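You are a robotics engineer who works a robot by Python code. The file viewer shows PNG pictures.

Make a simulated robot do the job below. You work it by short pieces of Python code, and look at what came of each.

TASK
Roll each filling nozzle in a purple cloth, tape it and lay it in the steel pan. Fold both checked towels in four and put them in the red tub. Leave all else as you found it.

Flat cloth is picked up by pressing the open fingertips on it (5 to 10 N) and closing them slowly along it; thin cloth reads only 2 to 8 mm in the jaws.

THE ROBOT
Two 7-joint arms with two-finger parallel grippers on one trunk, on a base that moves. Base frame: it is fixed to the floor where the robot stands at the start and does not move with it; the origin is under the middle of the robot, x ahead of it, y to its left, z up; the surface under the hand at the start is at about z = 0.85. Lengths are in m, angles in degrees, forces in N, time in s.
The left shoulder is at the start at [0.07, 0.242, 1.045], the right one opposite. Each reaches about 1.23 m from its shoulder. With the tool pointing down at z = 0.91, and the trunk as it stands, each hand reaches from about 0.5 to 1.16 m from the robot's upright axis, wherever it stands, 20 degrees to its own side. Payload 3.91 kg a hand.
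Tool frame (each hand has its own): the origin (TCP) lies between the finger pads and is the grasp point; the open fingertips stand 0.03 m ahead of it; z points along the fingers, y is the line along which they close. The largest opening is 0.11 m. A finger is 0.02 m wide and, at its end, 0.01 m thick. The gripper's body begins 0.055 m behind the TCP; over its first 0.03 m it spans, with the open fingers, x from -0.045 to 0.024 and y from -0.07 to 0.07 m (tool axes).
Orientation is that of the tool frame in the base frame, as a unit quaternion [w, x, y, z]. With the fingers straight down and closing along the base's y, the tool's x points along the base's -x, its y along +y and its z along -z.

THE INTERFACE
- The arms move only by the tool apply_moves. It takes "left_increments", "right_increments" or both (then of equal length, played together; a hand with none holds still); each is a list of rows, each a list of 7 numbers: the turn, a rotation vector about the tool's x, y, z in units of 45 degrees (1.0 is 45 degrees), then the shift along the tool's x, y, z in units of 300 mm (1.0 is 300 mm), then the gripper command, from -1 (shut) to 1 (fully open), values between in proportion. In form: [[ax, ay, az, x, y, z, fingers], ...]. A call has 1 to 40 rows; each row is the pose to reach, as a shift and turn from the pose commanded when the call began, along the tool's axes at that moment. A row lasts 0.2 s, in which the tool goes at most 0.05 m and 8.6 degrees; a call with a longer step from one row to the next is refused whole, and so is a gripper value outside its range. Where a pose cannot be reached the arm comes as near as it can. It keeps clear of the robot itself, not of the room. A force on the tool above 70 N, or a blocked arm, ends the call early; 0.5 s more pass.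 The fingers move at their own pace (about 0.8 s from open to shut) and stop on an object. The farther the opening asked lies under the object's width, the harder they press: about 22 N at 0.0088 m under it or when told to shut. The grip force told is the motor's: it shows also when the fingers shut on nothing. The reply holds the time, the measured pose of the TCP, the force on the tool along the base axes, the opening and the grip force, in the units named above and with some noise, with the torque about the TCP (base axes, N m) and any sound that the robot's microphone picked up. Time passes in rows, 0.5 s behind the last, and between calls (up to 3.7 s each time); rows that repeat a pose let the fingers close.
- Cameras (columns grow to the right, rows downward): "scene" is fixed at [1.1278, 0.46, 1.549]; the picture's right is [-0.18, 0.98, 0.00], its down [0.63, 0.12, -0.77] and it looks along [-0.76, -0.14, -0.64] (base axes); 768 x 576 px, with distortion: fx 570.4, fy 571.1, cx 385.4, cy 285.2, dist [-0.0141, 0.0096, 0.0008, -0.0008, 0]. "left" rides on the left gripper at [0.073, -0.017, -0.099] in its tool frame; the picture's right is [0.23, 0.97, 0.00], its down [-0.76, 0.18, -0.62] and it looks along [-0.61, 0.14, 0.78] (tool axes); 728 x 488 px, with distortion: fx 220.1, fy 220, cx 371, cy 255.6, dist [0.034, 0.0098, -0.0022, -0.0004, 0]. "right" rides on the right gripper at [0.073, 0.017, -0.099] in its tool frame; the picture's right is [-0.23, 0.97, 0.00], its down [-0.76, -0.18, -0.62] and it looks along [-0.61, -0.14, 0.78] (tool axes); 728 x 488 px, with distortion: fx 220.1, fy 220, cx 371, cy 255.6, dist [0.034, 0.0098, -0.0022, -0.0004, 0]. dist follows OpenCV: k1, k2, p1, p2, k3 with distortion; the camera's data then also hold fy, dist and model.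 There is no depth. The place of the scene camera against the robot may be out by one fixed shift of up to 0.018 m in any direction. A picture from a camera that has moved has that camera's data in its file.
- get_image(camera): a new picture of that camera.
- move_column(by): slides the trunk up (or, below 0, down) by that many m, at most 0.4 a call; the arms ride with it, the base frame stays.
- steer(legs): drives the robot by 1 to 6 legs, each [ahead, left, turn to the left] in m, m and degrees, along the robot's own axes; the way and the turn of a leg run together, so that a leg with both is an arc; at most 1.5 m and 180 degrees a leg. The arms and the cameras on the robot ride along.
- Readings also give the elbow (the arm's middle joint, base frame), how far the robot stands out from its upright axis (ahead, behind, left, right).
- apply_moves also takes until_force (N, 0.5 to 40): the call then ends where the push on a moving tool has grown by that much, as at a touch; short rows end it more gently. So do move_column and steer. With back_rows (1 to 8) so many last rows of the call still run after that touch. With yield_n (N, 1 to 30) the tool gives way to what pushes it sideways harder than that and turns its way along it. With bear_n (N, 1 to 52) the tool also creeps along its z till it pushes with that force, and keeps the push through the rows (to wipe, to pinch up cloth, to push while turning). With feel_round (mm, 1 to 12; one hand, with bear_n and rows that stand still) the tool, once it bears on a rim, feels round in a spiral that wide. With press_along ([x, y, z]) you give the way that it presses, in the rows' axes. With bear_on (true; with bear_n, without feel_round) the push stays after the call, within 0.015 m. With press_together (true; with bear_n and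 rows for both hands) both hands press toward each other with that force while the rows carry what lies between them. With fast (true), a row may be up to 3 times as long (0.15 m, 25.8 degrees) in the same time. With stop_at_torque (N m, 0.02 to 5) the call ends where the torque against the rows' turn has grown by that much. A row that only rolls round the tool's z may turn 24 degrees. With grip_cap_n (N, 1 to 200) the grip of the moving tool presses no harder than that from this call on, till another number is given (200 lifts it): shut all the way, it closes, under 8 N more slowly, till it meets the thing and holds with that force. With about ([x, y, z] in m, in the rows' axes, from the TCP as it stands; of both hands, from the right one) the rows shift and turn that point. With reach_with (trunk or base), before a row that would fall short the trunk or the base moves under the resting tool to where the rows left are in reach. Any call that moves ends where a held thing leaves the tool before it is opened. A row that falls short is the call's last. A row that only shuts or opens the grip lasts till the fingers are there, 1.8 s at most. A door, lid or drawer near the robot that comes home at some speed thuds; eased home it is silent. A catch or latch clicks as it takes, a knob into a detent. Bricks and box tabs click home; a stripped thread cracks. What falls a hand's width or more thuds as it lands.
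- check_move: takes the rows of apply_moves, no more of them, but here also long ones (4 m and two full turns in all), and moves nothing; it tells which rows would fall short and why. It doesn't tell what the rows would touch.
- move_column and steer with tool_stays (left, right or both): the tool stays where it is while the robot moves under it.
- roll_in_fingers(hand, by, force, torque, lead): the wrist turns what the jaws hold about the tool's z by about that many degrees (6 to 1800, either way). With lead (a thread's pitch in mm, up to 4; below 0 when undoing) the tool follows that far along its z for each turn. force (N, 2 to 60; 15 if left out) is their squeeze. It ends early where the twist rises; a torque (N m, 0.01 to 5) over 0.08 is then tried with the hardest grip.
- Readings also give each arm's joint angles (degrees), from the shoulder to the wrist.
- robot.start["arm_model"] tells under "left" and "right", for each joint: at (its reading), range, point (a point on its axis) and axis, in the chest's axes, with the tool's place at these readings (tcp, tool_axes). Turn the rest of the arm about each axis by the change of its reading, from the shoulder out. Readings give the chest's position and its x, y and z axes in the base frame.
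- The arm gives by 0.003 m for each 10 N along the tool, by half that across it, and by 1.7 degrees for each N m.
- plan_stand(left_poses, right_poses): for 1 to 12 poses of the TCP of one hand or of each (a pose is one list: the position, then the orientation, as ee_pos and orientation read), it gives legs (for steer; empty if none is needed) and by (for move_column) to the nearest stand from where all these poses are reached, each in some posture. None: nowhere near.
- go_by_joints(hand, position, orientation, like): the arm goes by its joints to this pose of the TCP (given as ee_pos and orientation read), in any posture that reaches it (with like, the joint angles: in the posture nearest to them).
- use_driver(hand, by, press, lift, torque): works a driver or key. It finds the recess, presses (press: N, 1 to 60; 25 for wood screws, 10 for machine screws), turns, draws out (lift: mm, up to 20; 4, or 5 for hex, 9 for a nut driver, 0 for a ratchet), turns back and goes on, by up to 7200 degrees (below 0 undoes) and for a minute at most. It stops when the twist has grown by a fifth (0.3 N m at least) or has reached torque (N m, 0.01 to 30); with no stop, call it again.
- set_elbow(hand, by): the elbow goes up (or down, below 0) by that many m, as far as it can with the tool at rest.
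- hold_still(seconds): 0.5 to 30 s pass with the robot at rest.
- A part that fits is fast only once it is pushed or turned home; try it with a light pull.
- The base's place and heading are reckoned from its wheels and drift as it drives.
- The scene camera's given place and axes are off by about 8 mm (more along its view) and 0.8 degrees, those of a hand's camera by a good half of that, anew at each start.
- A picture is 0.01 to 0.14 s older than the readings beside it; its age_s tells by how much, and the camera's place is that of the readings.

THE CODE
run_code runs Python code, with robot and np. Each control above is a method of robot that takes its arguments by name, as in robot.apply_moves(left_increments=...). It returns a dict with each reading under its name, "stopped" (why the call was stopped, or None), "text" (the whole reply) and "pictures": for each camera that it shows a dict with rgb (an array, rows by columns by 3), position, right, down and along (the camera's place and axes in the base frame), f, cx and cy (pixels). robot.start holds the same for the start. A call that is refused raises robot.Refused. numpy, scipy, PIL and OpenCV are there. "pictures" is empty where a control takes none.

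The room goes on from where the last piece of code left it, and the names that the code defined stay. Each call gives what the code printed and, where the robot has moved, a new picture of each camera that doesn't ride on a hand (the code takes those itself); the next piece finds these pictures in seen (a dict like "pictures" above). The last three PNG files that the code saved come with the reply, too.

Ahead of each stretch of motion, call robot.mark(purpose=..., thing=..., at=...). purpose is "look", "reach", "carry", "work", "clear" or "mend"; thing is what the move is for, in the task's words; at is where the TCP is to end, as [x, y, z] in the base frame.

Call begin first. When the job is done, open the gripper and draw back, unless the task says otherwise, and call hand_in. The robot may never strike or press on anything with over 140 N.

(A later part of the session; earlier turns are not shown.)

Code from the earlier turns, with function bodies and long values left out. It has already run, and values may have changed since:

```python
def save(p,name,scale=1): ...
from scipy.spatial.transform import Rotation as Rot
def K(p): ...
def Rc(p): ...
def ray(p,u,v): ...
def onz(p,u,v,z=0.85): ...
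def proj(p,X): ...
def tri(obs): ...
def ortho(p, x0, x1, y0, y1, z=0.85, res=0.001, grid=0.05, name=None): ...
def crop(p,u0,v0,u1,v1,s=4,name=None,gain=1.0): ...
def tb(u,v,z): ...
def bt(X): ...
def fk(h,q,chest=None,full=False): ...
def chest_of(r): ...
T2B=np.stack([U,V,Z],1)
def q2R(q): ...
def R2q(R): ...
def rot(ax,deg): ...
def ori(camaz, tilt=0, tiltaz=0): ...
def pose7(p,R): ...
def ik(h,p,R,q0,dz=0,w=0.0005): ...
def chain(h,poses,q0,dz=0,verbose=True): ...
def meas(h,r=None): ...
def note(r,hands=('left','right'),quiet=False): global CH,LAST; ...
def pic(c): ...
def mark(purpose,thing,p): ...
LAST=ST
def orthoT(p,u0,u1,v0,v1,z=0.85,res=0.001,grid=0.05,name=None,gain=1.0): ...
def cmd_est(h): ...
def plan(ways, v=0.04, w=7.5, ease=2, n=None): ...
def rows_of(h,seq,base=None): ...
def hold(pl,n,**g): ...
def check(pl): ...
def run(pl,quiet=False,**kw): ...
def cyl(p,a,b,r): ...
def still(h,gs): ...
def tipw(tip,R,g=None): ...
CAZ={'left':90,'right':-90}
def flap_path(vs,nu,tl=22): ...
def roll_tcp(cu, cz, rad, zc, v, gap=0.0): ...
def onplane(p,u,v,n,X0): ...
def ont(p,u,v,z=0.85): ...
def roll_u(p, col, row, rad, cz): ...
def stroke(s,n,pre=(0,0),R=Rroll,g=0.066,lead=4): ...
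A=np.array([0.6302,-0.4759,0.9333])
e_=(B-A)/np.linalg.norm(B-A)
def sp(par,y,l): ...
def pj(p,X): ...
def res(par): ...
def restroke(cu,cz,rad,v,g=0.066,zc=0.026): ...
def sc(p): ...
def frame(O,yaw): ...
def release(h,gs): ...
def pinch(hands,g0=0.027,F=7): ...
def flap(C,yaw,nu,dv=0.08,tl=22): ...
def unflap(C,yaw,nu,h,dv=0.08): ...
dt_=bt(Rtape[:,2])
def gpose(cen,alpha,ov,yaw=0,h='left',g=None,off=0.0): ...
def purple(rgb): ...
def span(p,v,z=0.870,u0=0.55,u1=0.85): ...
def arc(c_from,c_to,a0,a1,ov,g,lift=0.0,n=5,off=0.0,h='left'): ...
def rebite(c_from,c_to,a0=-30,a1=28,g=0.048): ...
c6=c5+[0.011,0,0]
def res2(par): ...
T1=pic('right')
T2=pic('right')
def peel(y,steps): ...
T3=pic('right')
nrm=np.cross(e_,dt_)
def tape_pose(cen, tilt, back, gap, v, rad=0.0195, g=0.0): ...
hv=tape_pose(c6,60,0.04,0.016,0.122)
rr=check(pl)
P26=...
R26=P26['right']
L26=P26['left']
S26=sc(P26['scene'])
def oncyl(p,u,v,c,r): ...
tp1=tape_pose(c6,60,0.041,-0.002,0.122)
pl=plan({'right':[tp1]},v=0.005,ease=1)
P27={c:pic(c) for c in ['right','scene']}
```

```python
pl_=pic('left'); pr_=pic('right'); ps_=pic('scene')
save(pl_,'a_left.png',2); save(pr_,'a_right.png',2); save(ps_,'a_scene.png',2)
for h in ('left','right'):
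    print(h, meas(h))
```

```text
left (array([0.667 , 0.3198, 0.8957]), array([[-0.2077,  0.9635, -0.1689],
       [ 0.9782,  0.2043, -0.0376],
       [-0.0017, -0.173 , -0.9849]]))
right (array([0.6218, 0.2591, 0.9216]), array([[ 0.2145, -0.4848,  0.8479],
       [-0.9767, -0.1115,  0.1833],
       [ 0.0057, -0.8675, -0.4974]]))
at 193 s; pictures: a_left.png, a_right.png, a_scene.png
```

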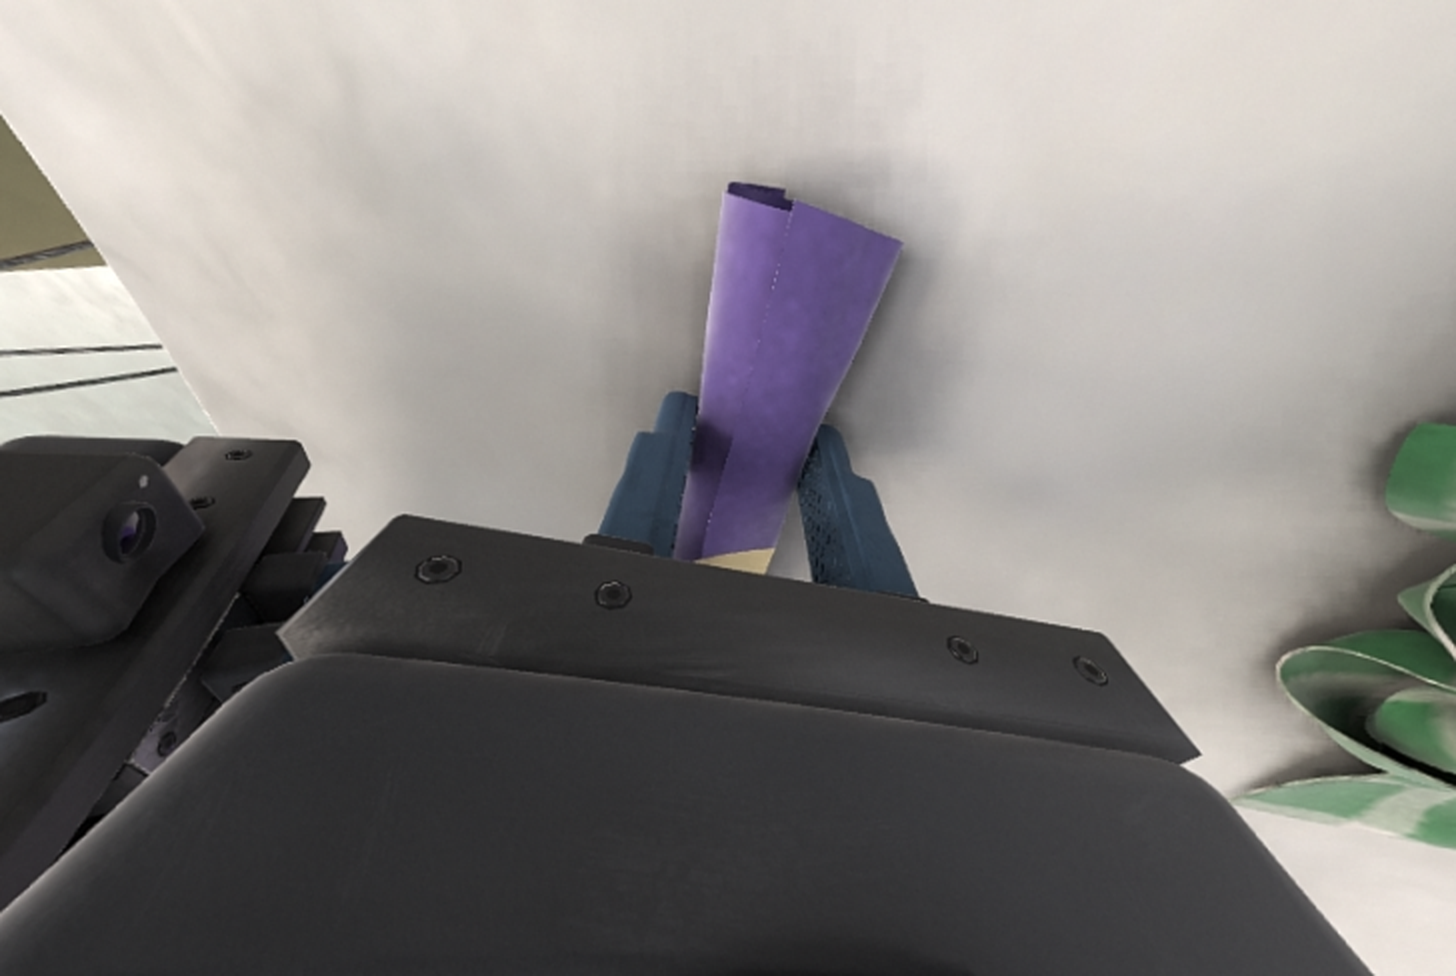

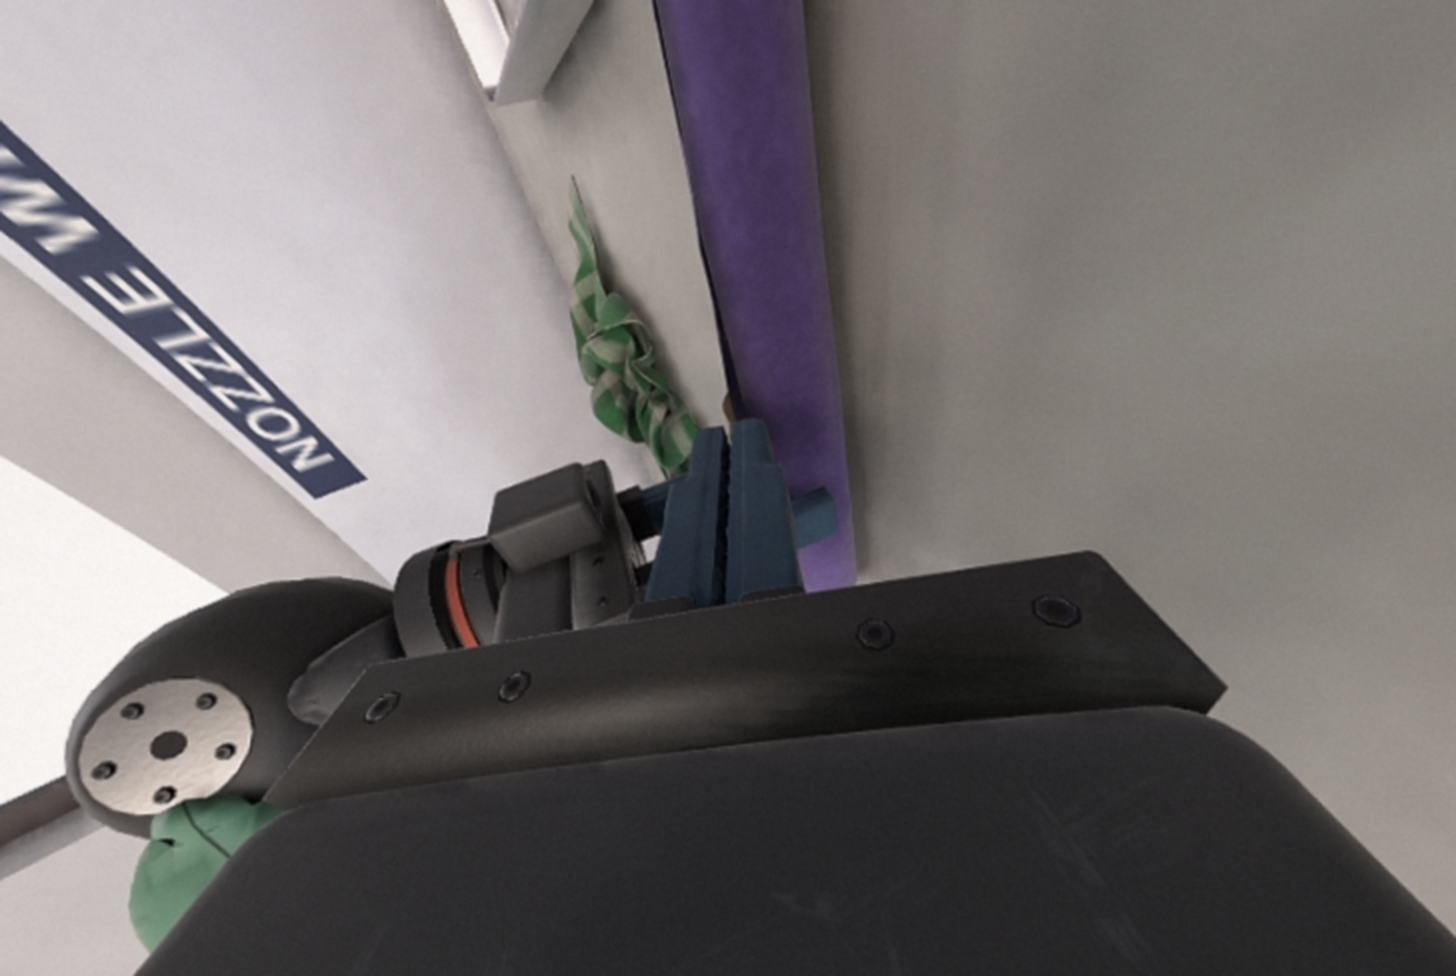

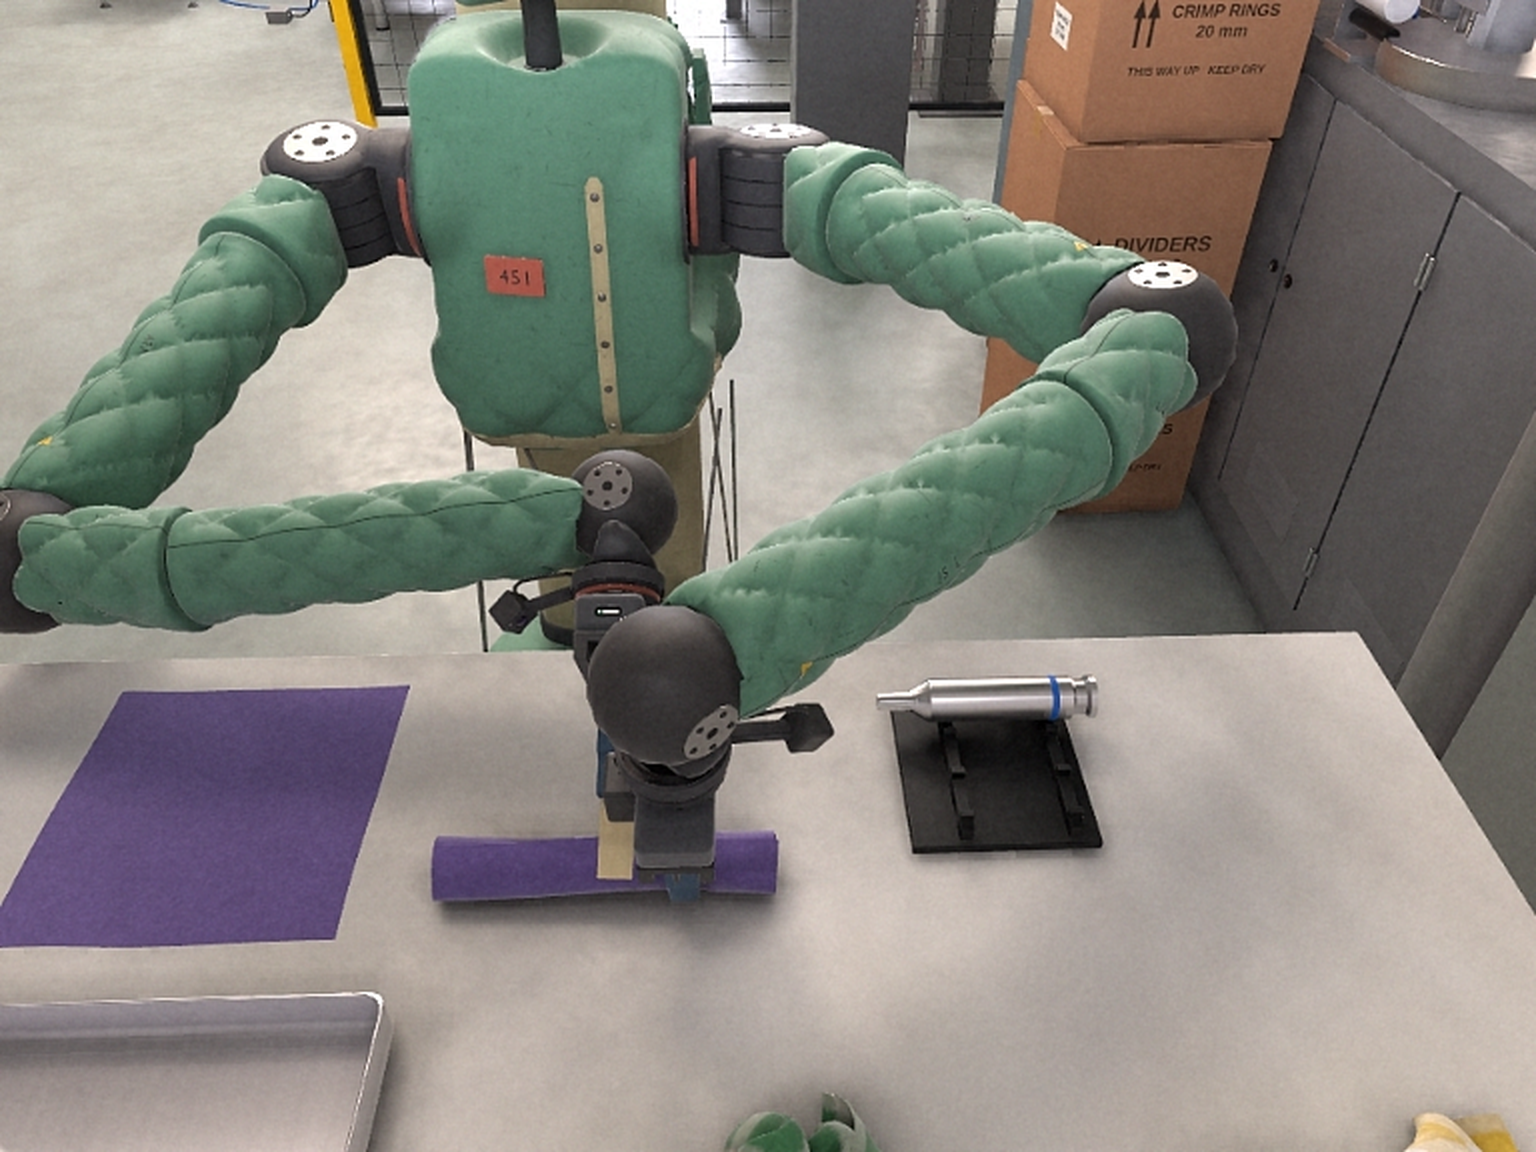

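```python
crop(pl_,320,170,460,310,7,'b_left.png',1.2); crop(pr_,320,150,460,290,7,'b_right.png',1.6); crop(ps_,260,370,380,470,8,'b_scene.png',1.2)
print(LAST.keys())
```

```text
dict_keys(['stopped', 'text', 't', 'left_ee_pos', 'left_orientation', 'left_wrist_force', 'left_ft_torque', 'left_grip_width', 'left_grasp_force', 'left_joint angles', 'left_elbow', 'right_ee_pos', 'right_orientation', 'right_wrist_force', 'right_ft_torque', 'right_grip_width', 'right_grasp_force', 'right_joint angles', 'right_elbow', "right joints allow a turn about the tool's z of", 'trunk travel left (down, up)', 'robot x, y, heading', 'stands out', 'chest position', 'chest axes', 'pictures'])
at 193 s; pictures: b_left.png, b_right.png, b_scene.png
```

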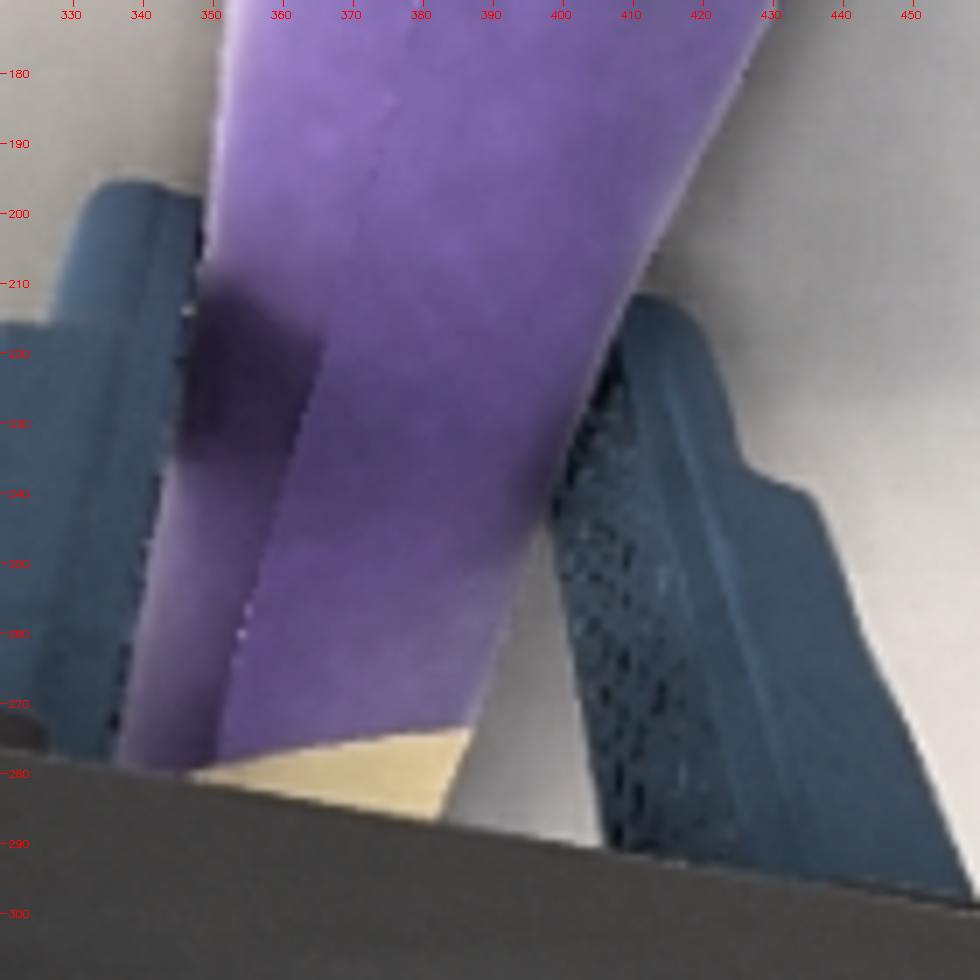

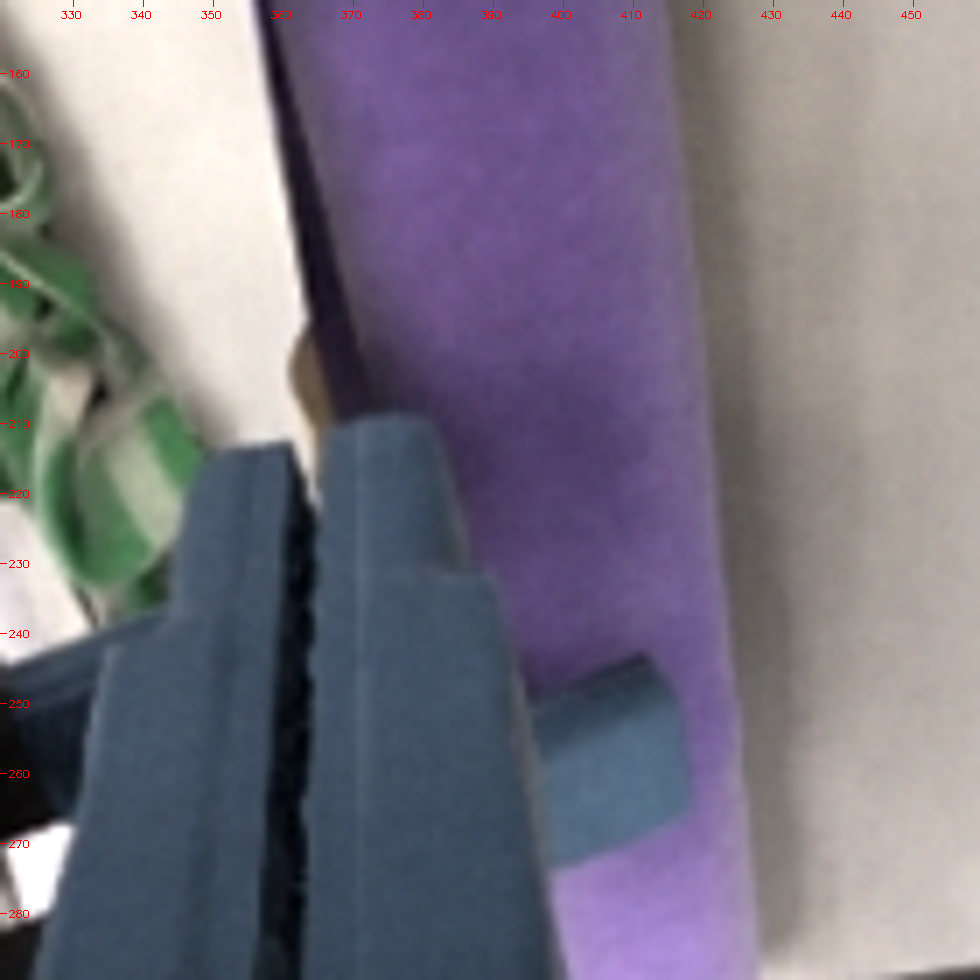

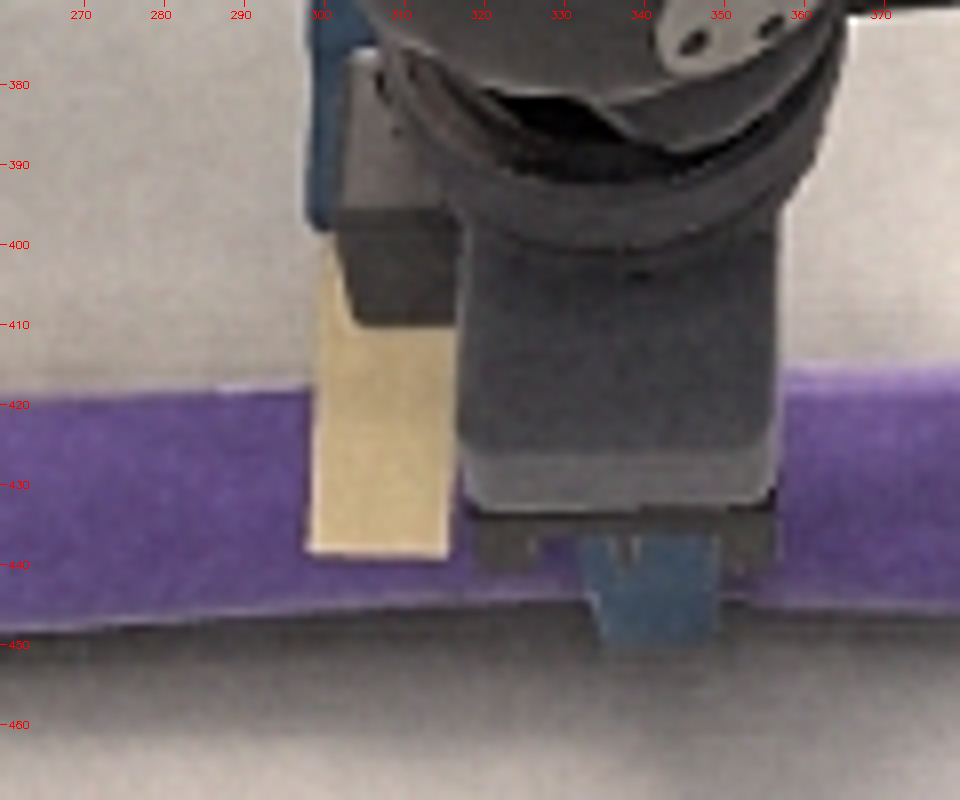

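```python
def press_pose(cen,ang,v,gap,h='left',shift=0.0,rad=0.0195,g=0.0):
    # shut fingertips square on the roll at 'ang' degrees in front of the top; shift moves them forward along their face
    R=ori(CAZ[h],-ang,0); z=bt(R[:,2]); fw=bt(R[:,1])*(1 if h=='left' else -1)
    c=np.array([cen[0],v,cen[2]])
    return (c-z*(rad+gap+0.03)+fw*shift,R,g)
p0,R0=meas('left'); p0=bt(p0); zl=bt(R0[:,2])
pp=press_pose(c6,25,0.125,0.003,shift=-0.002)
mark('work','tape on roll 1',T2B@pp[0])
release('left',[0.041,0.047])
a=press_pose(c6,22,0.15,0.016,g=0.012); b=press_pose(c6,25,0.126,0.012,shift=-0.002)
pl=plan({'left':[(p0-zl*0.027,R0,0.047),a,b,pp]},v=[0.014,0.014,0.012,0.006],w=6,ease=1)
r=run(pl)
pl_=pic('left'); pr_=pic('right'); ps_=pic('scene')
crop(pl_,320,170,460,310,7,'b_left.png',1.2); crop(pr_,300,130,460,290,6,'b_right.png',1.6); crop(ps_,260,370,380,470,8,'b_scene.png',1.2)
print(span(pl_,0.21),span(pl_,0.18))
```

```text
["left joints allow a turn about the tool's z of: [130.0, -230.0]"]
t 196.9 stopped: None
  left uvz [0.7359 0.1251 0.92  ] F(uvz) [-0.4 -0.4  0.2] w 0.0 gf 15.6 q [  98.   27.  -97.   75.  116. -104.  -40.]
   ["left joints allow a turn about the tool's z of: [130.0, -230.0]"]
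(np.float64(0.6975), np.float64(0.7365), np.float64(0.717)) (np.float64(0.6975), np.float64(0.734), np.float64(0.7157))
at 197 s; pictures: scene, b_left.png, b_right.png, b_scene.png
```

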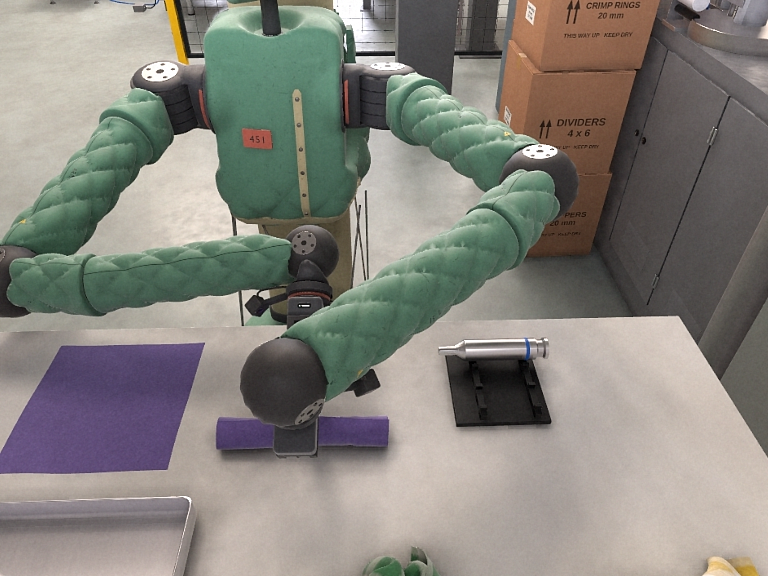

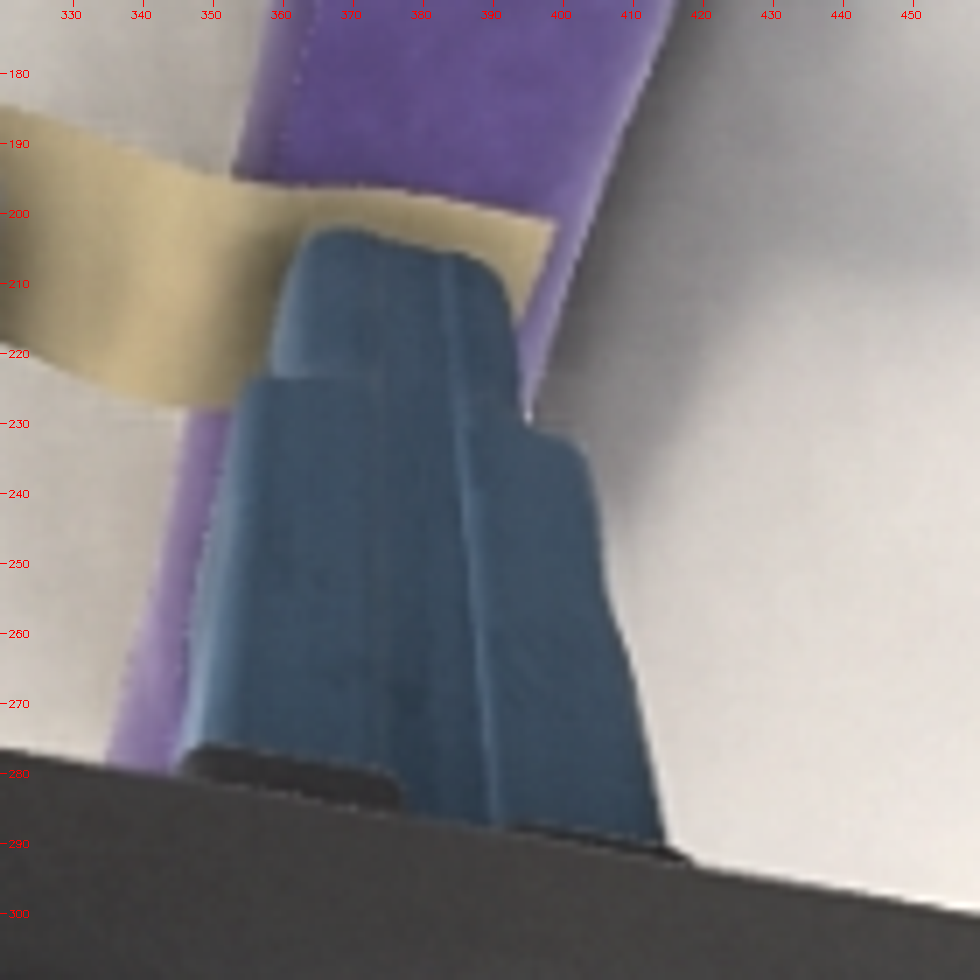

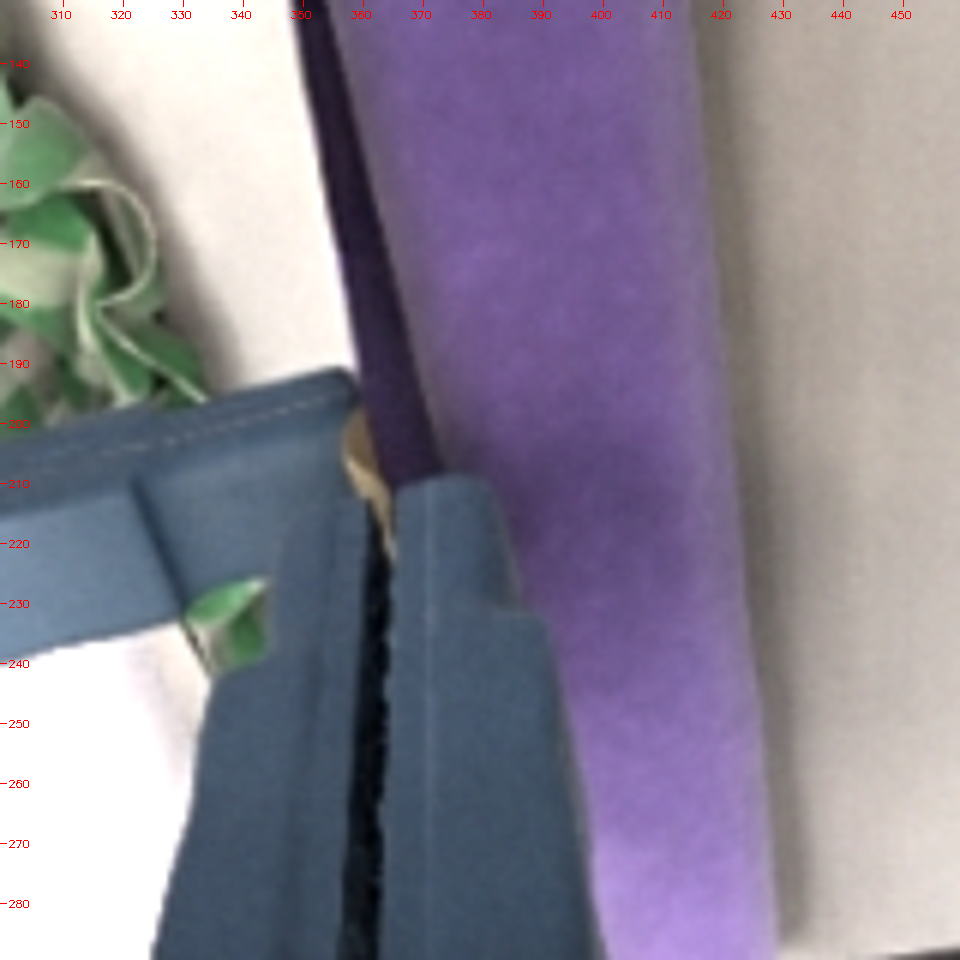

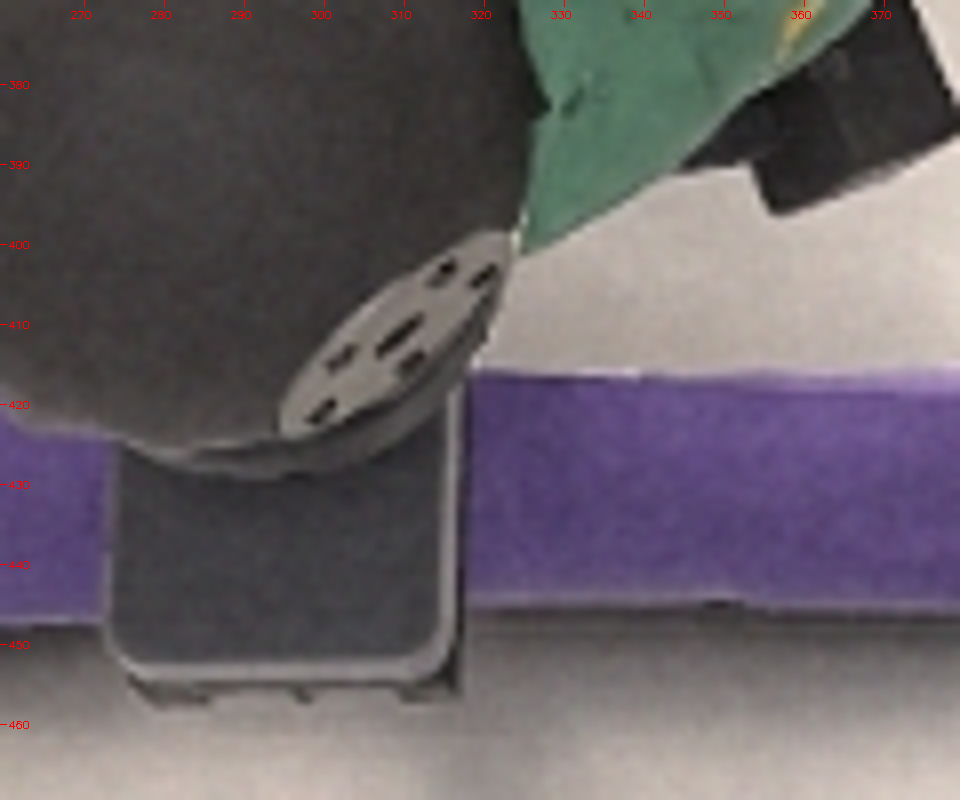

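```python
r=run({'left':still('left',[0,0,0,0])},bear_n=6,bear_on=True)
pR,RR=meas('right'); zR=bt(RR[:,2]); tipR=bt(pR)+0.03*zR; print(tipR)
def wrap_tip(cen,ang,L0=0.041,a0=30,rad=0.0200,v=0.122,slack=0.001):
    a=np.radians(ang); rem=L0-rad*np.radians(a0-ang)-slack
    return np.array([cen[0]+rad*np.sin(a)-rem*np.cos(a),v,cen[2]+rad*np.cos(a)+rem*np.sin(a)])
ways=[tipw(wrap_tip(c6,a),RR,0.0) for a in (15,0,-15,-25)]
print([np.round(w[0],4) for w in ways])
mark('work','tape on roll 1',T2B@ways[-1][0])
r=run(plan({'right':ways},v=0.007,ease=1))
note(r,('left',))
pl_=pic('left'); pr_=pic('right')
crop(pl_,280,150,440,310,6,'b_left.png',1.2); crop(pr_,300,130,460,290,6,'b_right.png',1.6)
```

```text
t 198.0 stopped: None
  left uvz [0.732  0.125  0.9133] F(uvz) [-0.2 -1.   3.7] w 0.0 gf 15.9 q [  97.   27.  -97.   76.  116. -104.  -40.]
   ["left joints allow a turn about the tool's z of: [130.0, -230.0]"]
[0.688  0.1219 0.9066]
[array([0.6606, 0.122 , 0.9142]), array([0.6594, 0.122 , 0.9059]), array([0.6603, 0.122 , 0.899 ]), array([0.6617, 0.122 , 0.8953])]
t 199.4 stopped: None
  right uvz [0.6614 0.1213 0.8954] F(uvz) [-0.3  0.1 -0.1] w 0.0014 gf 22.3 q [  76.   20.  -82.  112. -162.   94.  173.]
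   ["right joints allow a turn about the tool's z of: [0.0, -360.0]"]
t 199.4 stopped: None
  left uvz [0.7319 0.1249 0.9131] F(uvz) [ 0.4 -0.6  6.6] w 0.0 gf 15.9 q [  97.   27.  -97.   76.  116. -104.  -40.]
at 199 s; pictures: scene, b_left.png, b_right.png
```

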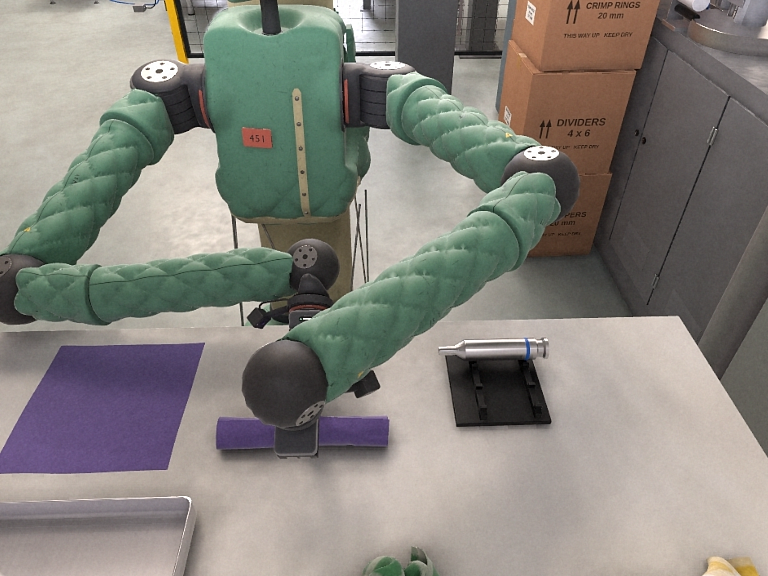

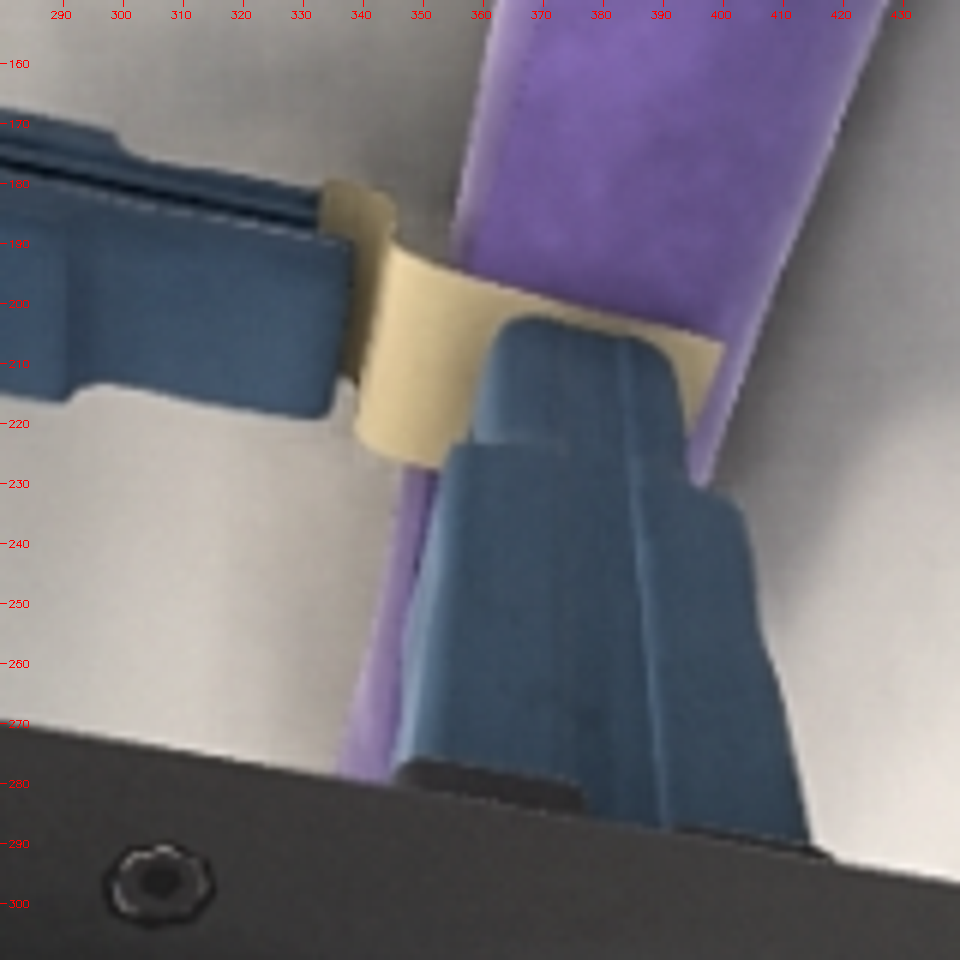

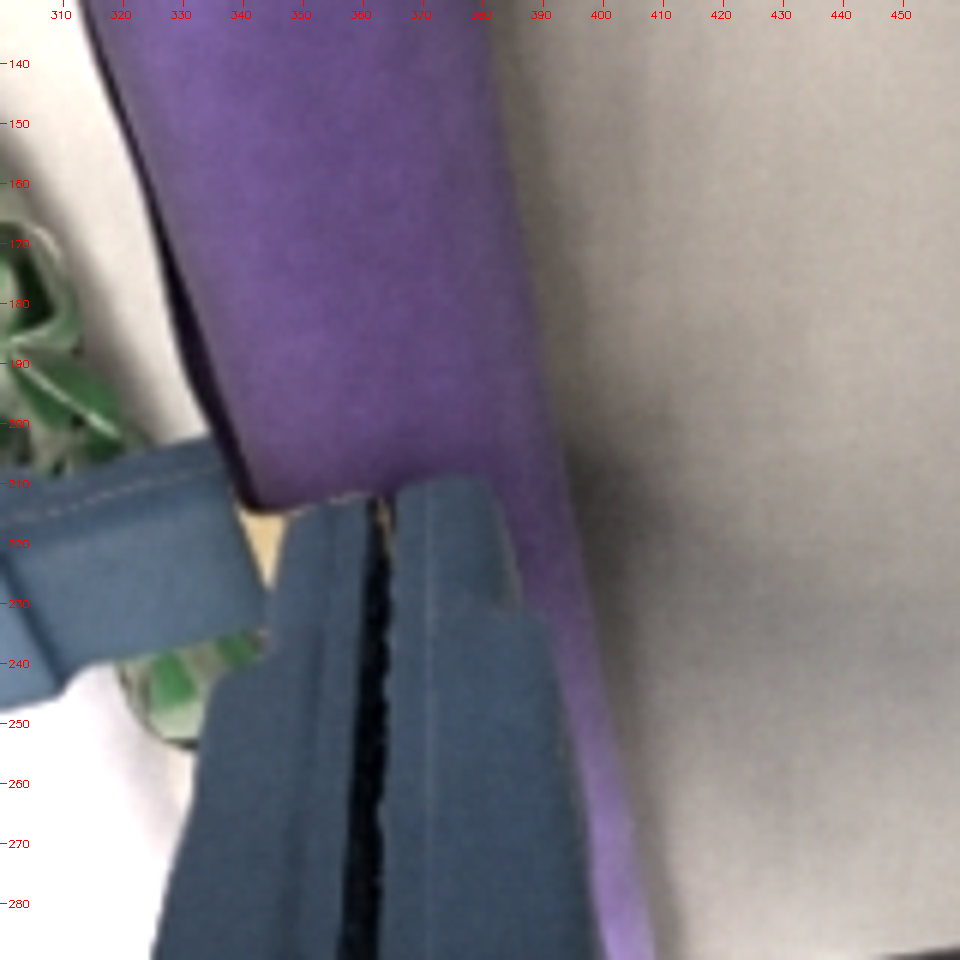

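```python
pR,RR=meas('right'); pR=bt(pR); zR=bt(RR[:,2]); nR=-bt(RR[:,1]); nR=nR if nR[2]>0 else -nR
release('right',[0.012,0.014])
r=run(plan({'right':[(pR-zR*0.012+nR*0.002,RR,0.016),(pR-zR*0.022+nR*0.006,RR,0.016)]},v=0.008,ease=1))
note(r,('left',))
pl_=pic('left'); pr_=pic('right')
crop(pl_,280,150,440,310,6,'b_left.png',1.2); crop(pr_,300,130,460,290,6,'b_right.png',1.6)
```

```text
["right joints allow a turn about the tool's z of: [0.0, -360.0]"]
t 201.3 stopped: None
  right uvz [0.6458 0.1216 0.9115] F(uvz) [-0.4 -0.   0. ] w 0.0154 gf 0.0 q [  77.   19.  -81.  114. -161.   97.  172.]
   ["right joints allow a turn about the tool's z of: [0.0, -360.0]"]
t 201.3 stopped: None
  left uvz [0.7318 0.125  0.9132] F(uvz) [ 0.3 -0.7  6.1] w 0.0 gf 15.8 q [  97.   27.  -97.   76.  116. -104.  -40.]
at 202 s; pictures: scene, b_left.png, b_right.png
```

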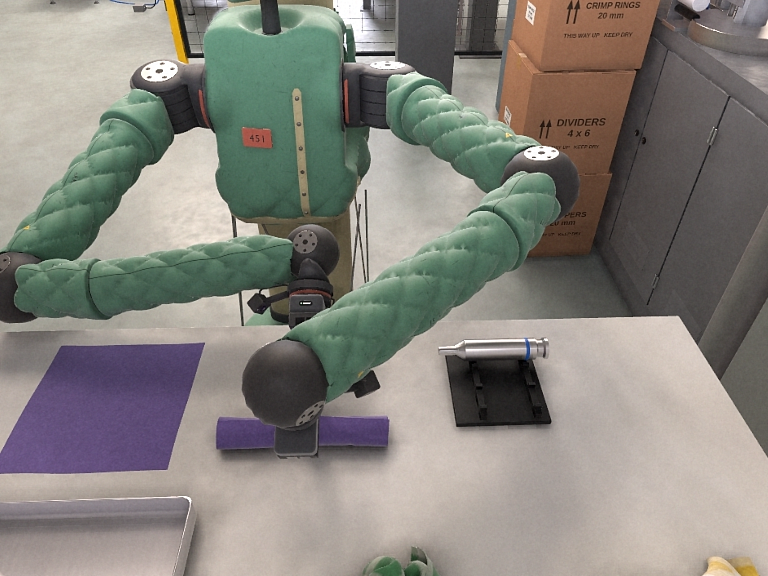

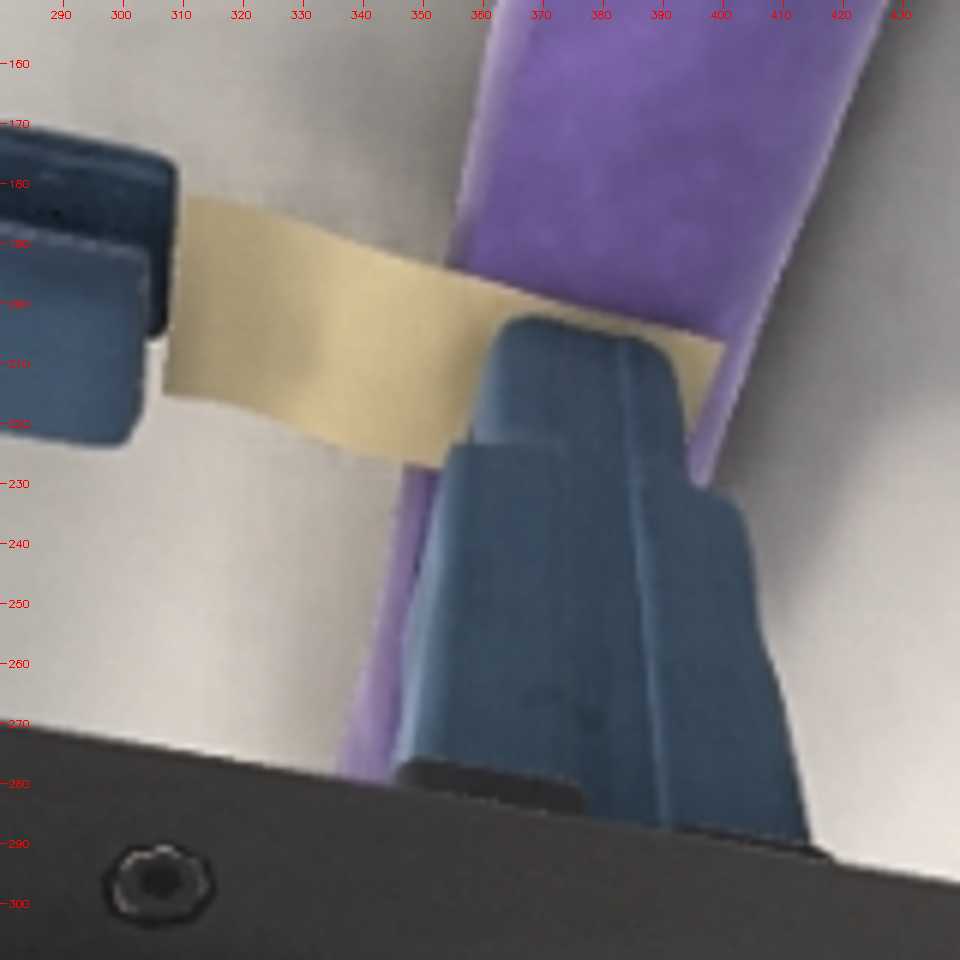

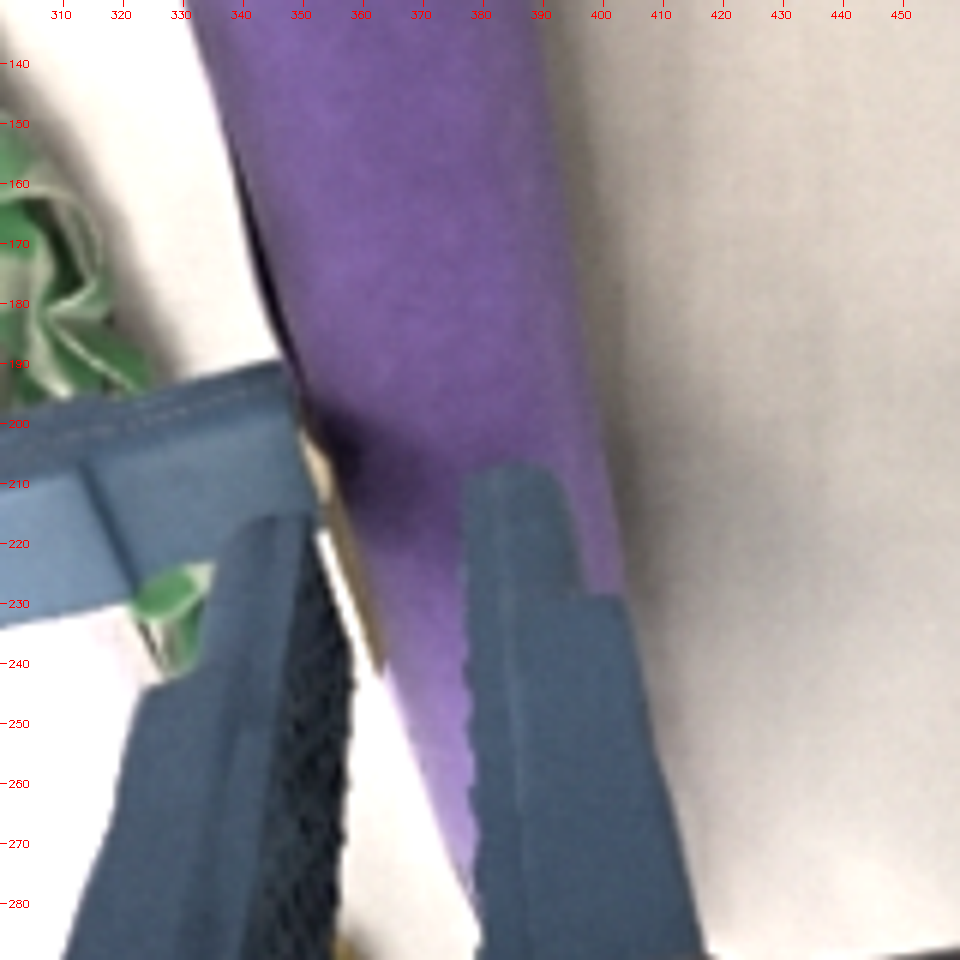

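```python
pr60=press_pose(c6,-60,0.125,0.0015,h='right')
print(pr60[0], np.degrees(Rot.from_matrix(pr60[1]@RR.T).magnitude()))
Rr=pr60[1]
ways=[tipw((0.672,0.123,0.912),Rr,0.012),tipw((0.682,0.125,0.913),Rr,0.0),tipw((0.692,0.125,0.904),Rr,0),tipw((0.6945,0.125,0.889),Rr,0),pr60]
mark('work','tape on roll 1',T2B@pr60[0])
r=run(plan({'right':ways},v=0.009,ease=1))
r=run({'right':still('right',[0,0,0,0,0])},bear_n=4.5)
note(r,('left',))
pl_=pic('left'); pr_=pic('right')
crop(pl_,280,150,440,310,6,'b_left.png',1.2); crop(pr_,300,130,460,290,6,'b_right.png',1.6)
```

```text
[0.6708 0.125  0.8965] 0.4145833445386217
t 204.6 stopped: None
  right uvz [0.6712 0.1253 0.8965] F(uvz) [-0.4 -0.1  0.1] w 0.0 gf 15.6 q [  76.   19.  -81.  110. -162.   94.  172.]
   ["right joints allow a turn about the tool's z of: [0.0, -360.0]"]
t 205.8 stopped: None
  right uvz [0.673  0.1251 0.8957] F(uvz) [-3.6 -0.1  2.5] w 0.0 gf 15.4 q [  76.   19.  -81.  110. -162.   94.  172.]
   ["right joints allow a turn about the tool's z of: [0.0, -360.0]"]
t 205.8 stopped: None
  left uvz [0.7322 0.125  0.9132] F(uvz) [ 2.3 -0.7  6. ] w 0.0 gf 15.7 q [  97.   27.  -97.   76.  116. -104.  -40.]
at 206 s; pictures: scene, b_left.png, b_right.png
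```

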